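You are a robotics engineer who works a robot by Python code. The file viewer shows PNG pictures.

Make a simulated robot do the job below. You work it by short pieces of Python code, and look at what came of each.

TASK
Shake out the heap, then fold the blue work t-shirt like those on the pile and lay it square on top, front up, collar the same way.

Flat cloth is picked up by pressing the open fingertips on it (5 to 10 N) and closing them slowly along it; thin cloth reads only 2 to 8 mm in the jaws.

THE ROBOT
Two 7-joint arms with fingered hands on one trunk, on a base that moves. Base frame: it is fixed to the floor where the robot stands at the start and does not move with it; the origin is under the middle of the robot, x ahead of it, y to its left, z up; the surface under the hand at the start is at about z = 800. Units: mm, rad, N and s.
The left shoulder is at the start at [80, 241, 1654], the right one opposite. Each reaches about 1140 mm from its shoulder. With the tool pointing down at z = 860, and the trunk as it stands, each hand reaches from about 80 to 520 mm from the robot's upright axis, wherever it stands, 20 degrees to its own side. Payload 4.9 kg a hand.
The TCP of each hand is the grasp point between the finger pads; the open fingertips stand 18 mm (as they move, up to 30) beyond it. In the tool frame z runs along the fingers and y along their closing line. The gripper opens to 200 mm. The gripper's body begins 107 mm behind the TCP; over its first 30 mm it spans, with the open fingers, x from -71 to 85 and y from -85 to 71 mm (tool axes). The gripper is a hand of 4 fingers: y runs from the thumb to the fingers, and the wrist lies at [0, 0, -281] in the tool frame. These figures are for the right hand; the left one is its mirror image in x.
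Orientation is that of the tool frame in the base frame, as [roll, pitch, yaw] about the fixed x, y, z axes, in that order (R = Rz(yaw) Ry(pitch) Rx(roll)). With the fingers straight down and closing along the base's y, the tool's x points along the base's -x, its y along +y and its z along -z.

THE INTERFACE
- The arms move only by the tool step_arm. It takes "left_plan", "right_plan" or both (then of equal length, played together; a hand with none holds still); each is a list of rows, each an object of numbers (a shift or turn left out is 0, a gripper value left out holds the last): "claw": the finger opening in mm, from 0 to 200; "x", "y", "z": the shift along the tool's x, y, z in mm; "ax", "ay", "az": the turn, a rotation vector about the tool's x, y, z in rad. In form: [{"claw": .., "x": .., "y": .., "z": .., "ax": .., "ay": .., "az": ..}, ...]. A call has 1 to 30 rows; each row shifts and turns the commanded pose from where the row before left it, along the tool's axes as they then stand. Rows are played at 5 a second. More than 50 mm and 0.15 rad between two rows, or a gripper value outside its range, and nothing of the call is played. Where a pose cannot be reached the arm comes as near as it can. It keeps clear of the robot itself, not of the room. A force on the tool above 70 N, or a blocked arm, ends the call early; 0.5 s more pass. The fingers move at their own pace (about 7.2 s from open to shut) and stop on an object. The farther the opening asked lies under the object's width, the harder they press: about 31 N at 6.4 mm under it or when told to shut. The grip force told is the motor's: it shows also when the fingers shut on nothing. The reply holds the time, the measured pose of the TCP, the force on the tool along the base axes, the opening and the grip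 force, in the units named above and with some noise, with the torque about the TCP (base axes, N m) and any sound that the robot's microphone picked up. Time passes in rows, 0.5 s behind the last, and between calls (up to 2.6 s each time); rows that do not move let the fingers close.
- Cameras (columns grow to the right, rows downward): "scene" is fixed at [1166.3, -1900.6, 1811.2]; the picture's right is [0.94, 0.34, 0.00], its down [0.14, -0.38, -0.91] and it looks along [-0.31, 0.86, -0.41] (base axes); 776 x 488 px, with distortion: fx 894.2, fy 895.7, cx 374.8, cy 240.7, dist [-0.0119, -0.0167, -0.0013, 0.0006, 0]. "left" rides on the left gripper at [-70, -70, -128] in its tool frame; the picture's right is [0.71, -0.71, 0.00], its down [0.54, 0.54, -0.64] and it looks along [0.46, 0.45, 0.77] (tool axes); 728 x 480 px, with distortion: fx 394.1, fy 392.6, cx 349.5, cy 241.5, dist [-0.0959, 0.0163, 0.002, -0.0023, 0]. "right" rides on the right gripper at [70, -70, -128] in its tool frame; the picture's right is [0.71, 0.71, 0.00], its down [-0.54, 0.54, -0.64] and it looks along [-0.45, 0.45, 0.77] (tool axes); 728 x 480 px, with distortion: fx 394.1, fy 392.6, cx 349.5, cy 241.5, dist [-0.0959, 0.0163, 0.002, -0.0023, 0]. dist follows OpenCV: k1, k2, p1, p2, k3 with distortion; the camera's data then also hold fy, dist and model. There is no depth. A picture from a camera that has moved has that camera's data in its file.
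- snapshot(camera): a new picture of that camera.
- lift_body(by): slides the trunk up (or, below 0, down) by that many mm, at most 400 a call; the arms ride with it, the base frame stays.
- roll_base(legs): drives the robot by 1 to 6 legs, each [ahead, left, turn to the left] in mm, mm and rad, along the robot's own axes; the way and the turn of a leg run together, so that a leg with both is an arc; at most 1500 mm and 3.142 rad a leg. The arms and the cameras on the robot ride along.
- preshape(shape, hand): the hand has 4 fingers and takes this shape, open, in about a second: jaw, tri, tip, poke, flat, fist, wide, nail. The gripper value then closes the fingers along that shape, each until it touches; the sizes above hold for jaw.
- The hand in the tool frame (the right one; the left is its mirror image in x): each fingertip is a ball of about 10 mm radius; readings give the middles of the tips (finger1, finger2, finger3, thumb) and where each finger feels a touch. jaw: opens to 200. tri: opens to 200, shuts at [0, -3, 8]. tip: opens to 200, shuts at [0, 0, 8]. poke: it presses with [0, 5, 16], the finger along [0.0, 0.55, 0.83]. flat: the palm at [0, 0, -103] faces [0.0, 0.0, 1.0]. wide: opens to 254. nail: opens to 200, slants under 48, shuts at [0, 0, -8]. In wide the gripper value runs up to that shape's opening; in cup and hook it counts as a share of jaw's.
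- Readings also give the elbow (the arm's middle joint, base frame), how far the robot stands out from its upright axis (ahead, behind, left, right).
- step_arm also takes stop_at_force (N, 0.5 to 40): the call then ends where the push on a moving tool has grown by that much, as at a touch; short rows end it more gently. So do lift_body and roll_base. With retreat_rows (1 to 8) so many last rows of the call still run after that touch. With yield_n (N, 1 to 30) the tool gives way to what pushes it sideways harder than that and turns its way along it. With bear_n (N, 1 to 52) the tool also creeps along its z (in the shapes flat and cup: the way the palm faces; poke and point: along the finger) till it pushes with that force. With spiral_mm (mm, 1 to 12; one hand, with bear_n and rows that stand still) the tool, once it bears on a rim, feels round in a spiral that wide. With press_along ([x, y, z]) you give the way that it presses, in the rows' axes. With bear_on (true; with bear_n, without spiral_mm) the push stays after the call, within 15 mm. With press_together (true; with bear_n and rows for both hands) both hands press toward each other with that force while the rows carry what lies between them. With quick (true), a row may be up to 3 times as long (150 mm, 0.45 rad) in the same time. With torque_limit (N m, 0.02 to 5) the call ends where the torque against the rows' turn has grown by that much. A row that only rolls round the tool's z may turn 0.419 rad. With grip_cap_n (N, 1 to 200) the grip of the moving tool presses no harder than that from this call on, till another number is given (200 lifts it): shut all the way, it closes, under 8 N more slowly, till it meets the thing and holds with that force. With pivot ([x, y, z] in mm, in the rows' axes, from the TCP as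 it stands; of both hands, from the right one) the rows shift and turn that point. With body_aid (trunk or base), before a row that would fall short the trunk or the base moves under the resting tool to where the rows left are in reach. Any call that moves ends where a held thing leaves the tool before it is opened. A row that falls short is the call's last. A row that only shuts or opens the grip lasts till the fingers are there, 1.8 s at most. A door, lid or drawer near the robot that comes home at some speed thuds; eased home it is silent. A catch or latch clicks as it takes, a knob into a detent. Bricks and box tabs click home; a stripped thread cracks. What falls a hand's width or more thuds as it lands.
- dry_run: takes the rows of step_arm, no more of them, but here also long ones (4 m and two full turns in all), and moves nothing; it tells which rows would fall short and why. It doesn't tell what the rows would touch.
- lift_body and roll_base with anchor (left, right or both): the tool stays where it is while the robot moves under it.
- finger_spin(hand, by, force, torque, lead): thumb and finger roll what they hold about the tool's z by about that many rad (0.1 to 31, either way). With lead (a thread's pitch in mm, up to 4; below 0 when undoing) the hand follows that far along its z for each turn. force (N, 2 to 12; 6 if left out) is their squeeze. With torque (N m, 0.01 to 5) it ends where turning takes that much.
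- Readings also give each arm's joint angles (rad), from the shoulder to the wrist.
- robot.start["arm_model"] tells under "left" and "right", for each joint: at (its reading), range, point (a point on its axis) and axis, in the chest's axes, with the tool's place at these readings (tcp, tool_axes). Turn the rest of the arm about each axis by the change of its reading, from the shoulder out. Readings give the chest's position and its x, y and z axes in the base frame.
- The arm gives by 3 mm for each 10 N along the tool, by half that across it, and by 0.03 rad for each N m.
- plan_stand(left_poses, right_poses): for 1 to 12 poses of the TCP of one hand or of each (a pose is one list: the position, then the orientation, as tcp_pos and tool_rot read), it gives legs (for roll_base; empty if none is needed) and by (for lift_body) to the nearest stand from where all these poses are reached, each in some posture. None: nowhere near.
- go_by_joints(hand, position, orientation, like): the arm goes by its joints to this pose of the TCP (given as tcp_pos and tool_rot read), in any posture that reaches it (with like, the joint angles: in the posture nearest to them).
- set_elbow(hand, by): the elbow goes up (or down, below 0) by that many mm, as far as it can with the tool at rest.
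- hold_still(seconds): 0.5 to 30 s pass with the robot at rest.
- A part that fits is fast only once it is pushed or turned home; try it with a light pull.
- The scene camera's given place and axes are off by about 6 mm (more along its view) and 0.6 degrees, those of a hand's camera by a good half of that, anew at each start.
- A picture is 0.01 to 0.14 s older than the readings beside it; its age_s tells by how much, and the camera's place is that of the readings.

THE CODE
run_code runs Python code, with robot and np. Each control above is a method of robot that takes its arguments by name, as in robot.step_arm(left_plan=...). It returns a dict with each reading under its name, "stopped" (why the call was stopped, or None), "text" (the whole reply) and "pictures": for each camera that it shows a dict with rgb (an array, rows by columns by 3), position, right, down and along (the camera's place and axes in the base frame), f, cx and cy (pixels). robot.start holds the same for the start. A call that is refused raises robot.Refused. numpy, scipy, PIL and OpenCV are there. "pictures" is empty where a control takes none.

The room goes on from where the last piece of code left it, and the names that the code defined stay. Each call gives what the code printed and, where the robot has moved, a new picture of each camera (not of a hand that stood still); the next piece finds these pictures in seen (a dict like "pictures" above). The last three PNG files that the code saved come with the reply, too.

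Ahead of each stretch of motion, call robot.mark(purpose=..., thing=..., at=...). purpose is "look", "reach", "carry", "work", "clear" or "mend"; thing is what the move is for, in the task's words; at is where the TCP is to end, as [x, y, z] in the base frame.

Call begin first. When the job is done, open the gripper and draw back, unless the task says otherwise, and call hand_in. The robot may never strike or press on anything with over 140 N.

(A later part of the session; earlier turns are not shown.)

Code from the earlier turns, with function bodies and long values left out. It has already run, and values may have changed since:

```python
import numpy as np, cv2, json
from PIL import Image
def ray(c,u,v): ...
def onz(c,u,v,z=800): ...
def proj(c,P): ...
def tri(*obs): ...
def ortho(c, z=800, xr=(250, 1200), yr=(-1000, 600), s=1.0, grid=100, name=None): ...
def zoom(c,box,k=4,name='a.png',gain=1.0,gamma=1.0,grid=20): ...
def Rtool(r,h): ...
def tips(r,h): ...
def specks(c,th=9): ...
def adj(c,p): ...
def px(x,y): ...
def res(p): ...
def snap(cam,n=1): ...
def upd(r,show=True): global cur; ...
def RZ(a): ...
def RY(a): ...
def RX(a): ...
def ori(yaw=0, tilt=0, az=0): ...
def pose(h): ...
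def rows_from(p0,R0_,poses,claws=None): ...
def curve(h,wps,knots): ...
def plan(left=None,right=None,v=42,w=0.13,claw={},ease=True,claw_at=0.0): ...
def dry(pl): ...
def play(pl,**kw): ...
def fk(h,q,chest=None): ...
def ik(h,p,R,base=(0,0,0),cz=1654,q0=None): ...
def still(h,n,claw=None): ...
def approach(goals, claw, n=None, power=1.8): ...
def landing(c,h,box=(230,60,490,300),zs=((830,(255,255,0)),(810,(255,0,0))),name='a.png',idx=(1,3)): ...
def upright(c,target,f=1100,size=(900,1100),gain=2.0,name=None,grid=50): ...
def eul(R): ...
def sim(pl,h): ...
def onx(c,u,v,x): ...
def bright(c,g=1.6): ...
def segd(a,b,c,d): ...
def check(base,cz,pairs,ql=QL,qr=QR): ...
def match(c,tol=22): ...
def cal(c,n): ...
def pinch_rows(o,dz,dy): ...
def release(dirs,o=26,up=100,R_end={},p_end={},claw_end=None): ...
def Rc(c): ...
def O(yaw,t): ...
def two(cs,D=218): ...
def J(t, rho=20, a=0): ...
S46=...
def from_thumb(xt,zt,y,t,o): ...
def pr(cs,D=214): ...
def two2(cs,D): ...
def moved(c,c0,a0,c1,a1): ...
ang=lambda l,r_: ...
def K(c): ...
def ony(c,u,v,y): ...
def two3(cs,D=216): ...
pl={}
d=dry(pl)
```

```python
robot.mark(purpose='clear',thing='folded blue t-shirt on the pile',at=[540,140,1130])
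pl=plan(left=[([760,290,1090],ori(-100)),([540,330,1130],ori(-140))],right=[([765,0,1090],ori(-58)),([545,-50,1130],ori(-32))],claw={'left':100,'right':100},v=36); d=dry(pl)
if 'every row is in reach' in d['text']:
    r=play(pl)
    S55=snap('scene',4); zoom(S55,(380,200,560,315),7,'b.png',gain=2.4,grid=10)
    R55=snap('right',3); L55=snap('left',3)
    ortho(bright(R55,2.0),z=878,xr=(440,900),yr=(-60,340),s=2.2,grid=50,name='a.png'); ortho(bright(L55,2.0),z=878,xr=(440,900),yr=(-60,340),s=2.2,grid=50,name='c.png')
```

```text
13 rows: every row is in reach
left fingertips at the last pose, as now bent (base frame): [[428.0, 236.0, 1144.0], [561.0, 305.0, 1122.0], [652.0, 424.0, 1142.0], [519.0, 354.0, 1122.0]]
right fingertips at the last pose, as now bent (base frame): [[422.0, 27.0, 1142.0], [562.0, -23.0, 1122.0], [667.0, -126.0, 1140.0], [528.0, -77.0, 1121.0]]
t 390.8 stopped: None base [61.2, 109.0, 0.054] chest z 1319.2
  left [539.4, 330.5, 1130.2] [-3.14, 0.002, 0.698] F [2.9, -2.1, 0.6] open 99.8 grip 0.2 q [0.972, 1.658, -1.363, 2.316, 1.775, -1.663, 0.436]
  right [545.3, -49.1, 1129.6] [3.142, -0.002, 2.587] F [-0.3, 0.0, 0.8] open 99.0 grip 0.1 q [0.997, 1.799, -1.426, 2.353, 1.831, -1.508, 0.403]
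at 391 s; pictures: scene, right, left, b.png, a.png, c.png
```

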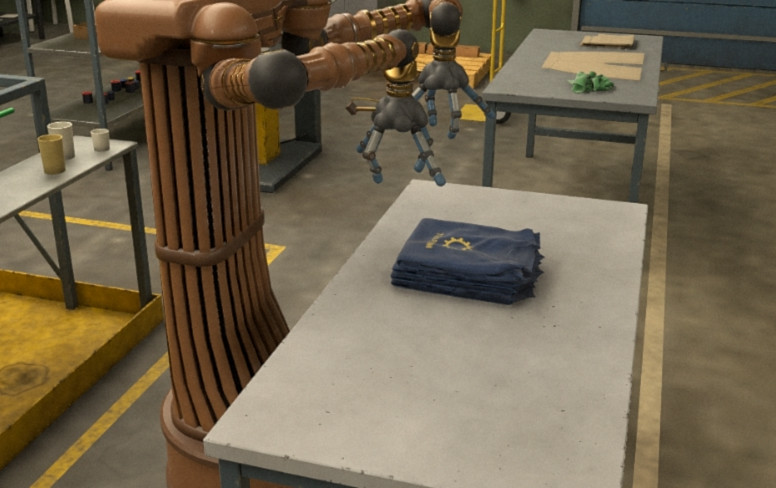

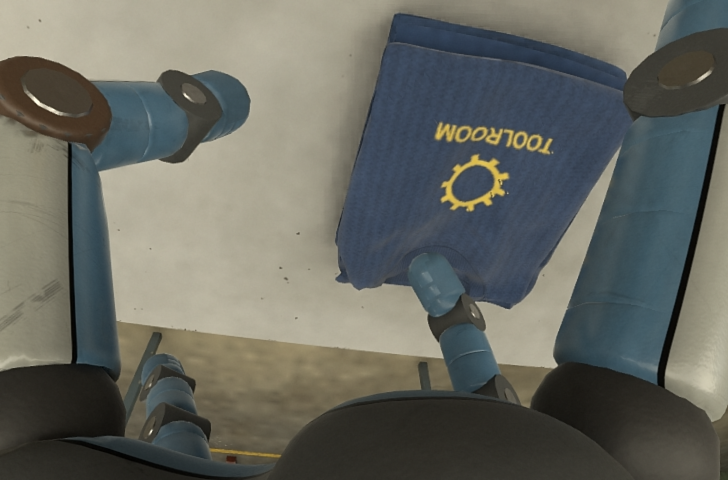

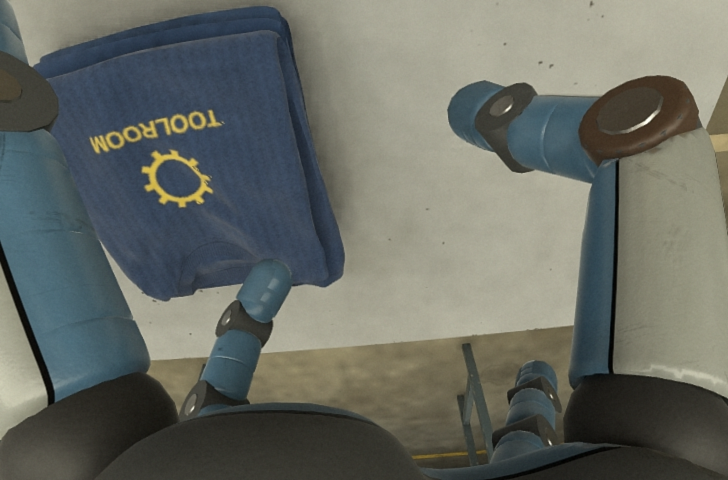

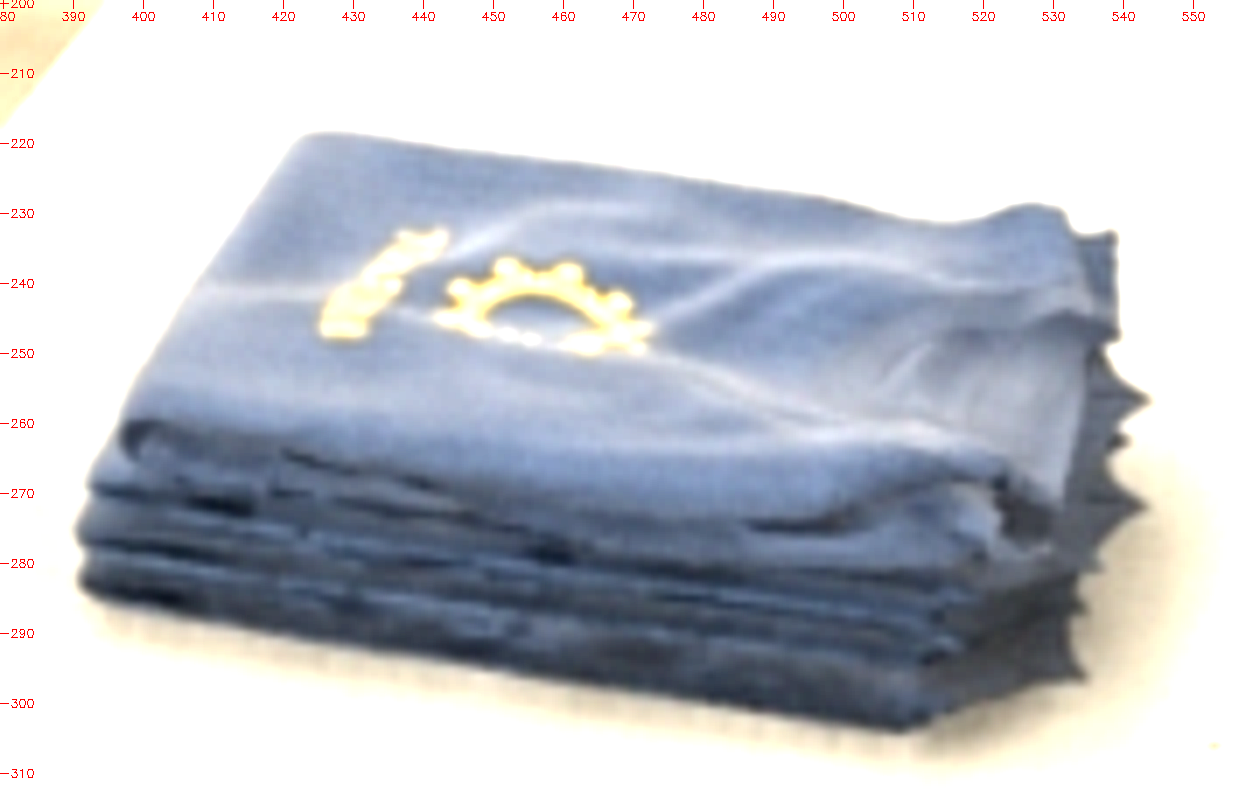

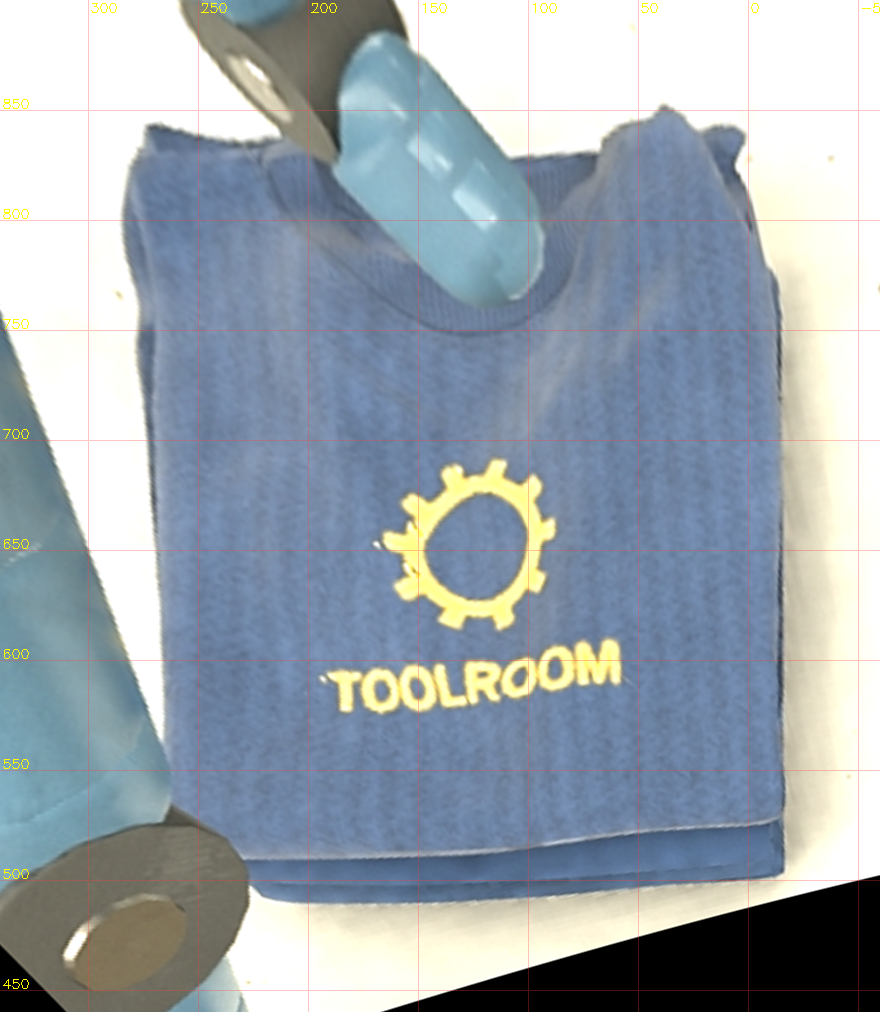

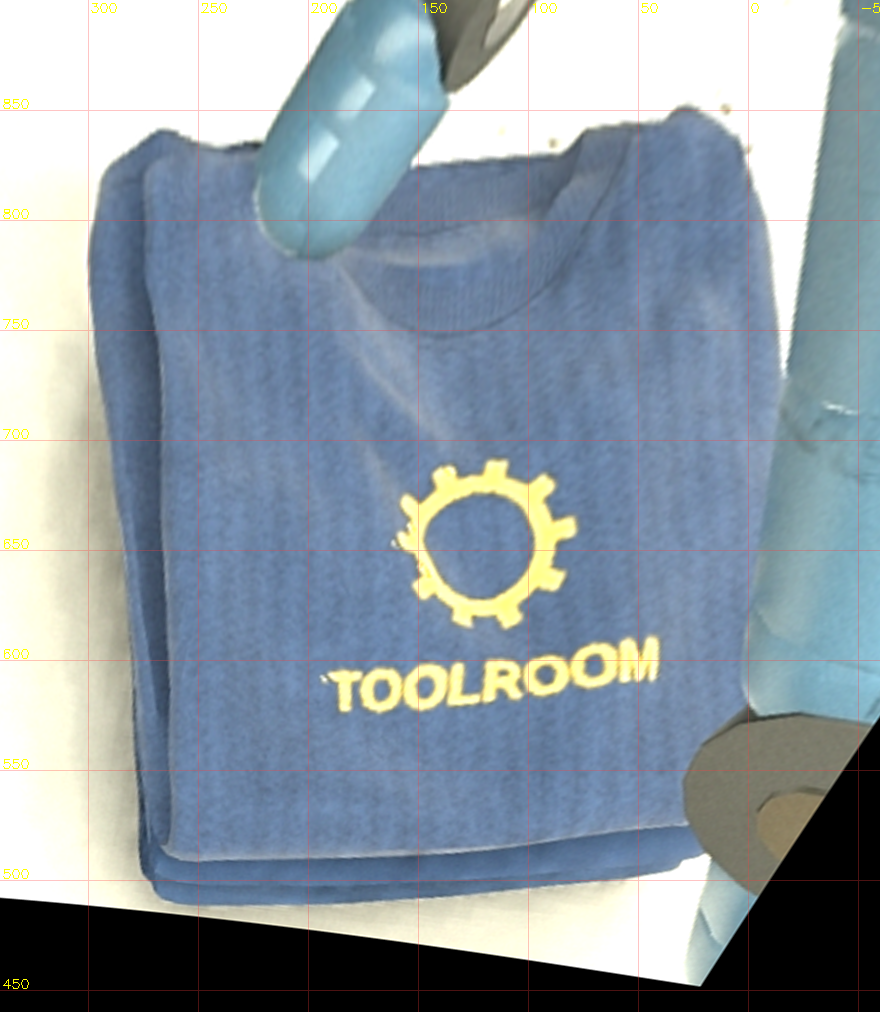

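```python
from scipy.ndimage import gaussian_filter
xs=np.arange(500,860,1.5); ys=np.arange(-20,300,1.5); X,Y=np.meshgrid(xs,ys,indexing='ij')
def samp(c,z):
    uv=proj(c,np.stack([X.ravel(),Y.ravel(),np.full(X.size,z)],1)).reshape(X.shape+(2,)).astype(np.float32)
    g=cv2.remap(c['rgb'].astype(np.float32).mean(2),uv[...,0],uv[...,1],cv2.INTER_LINEAR); g=np.log(g+5); return g-gaussian_filter(g,4)
zs=np.arange(850,925,1.5); sc=[]
for z in zs:
    a,b=samp(R55,z),samp(L55,z); sc.append(gaussian_filter(a*b,6)/np.sqrt(gaussian_filter(a*a,6)*gaussian_filter(b*b,6)+1e-12))
sc=np.array(sc); Z=zs[sc.argmax(0)]; Q=sc.max(0)
for x in (820,790,750,700,650,600,550,525):
    i=np.searchsorted(xs,x); print(x,[int(Z[i,np.searchsorted(ys,y)]) if Q[i,np.searchsorted(ys,y)]>0.45 else None for y in (250,220,180,140,100,60,25)])
a=zoom(S46,(380,210,560,315),4,None,gain=2.6); b=zoom(S55,(380,210,560,315),4,None,gain=2.6); Image.fromarray(np.hstack([a,b])).save('b.png')
A=S46['rgb'][283:310,385:520].astype(np.float32).mean(2); B=S55['rgb'][283:310,385:520].astype(np.float32).mean(2); print('pile shift px',cv2.phaseCorrelate(A,B))
```

```text
820 [874, 878, None, None, 874, None, 881]
790 [None, 866, None, None, None, None, None]
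750 [878, 878, None, 866, None, None, 866]
700 [None, 880, 893, 874, 878, 892, 890]
650 [None, 886, 884, 880, 881, 892, 892]
600 [None, 881, 878, 884, 887, 895, None]
550 [None, 887, None, 878, None, 892, None]
525 [None, 850, 860, 850, 863, 860, 850]
pile shift px ((0.5837379534746816, 0.4747302334068326), 0.8497862845945424)
at 391 s; pictures: b.png
```

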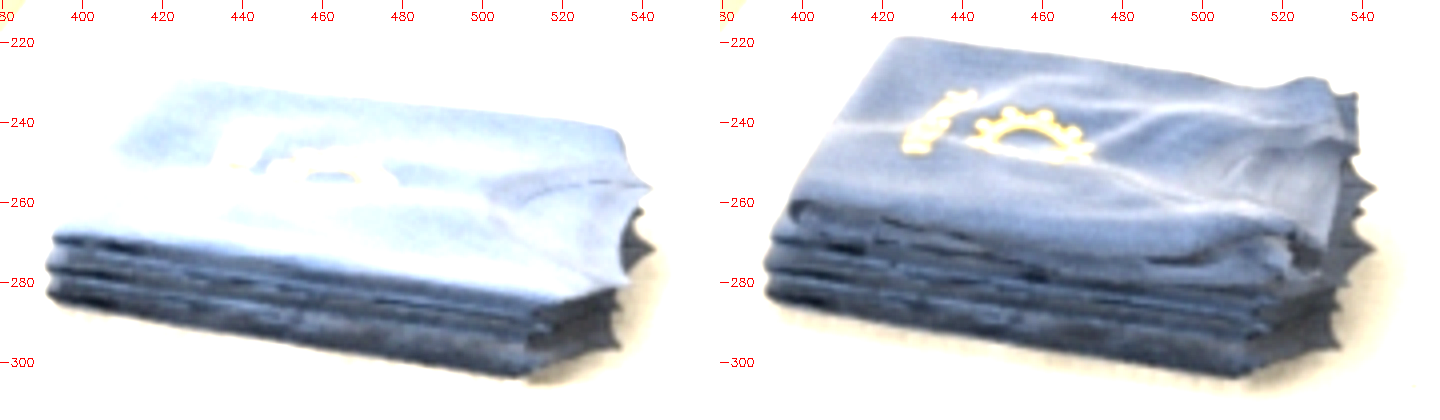

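Request:
hand_in()

```text
Handed in.
```

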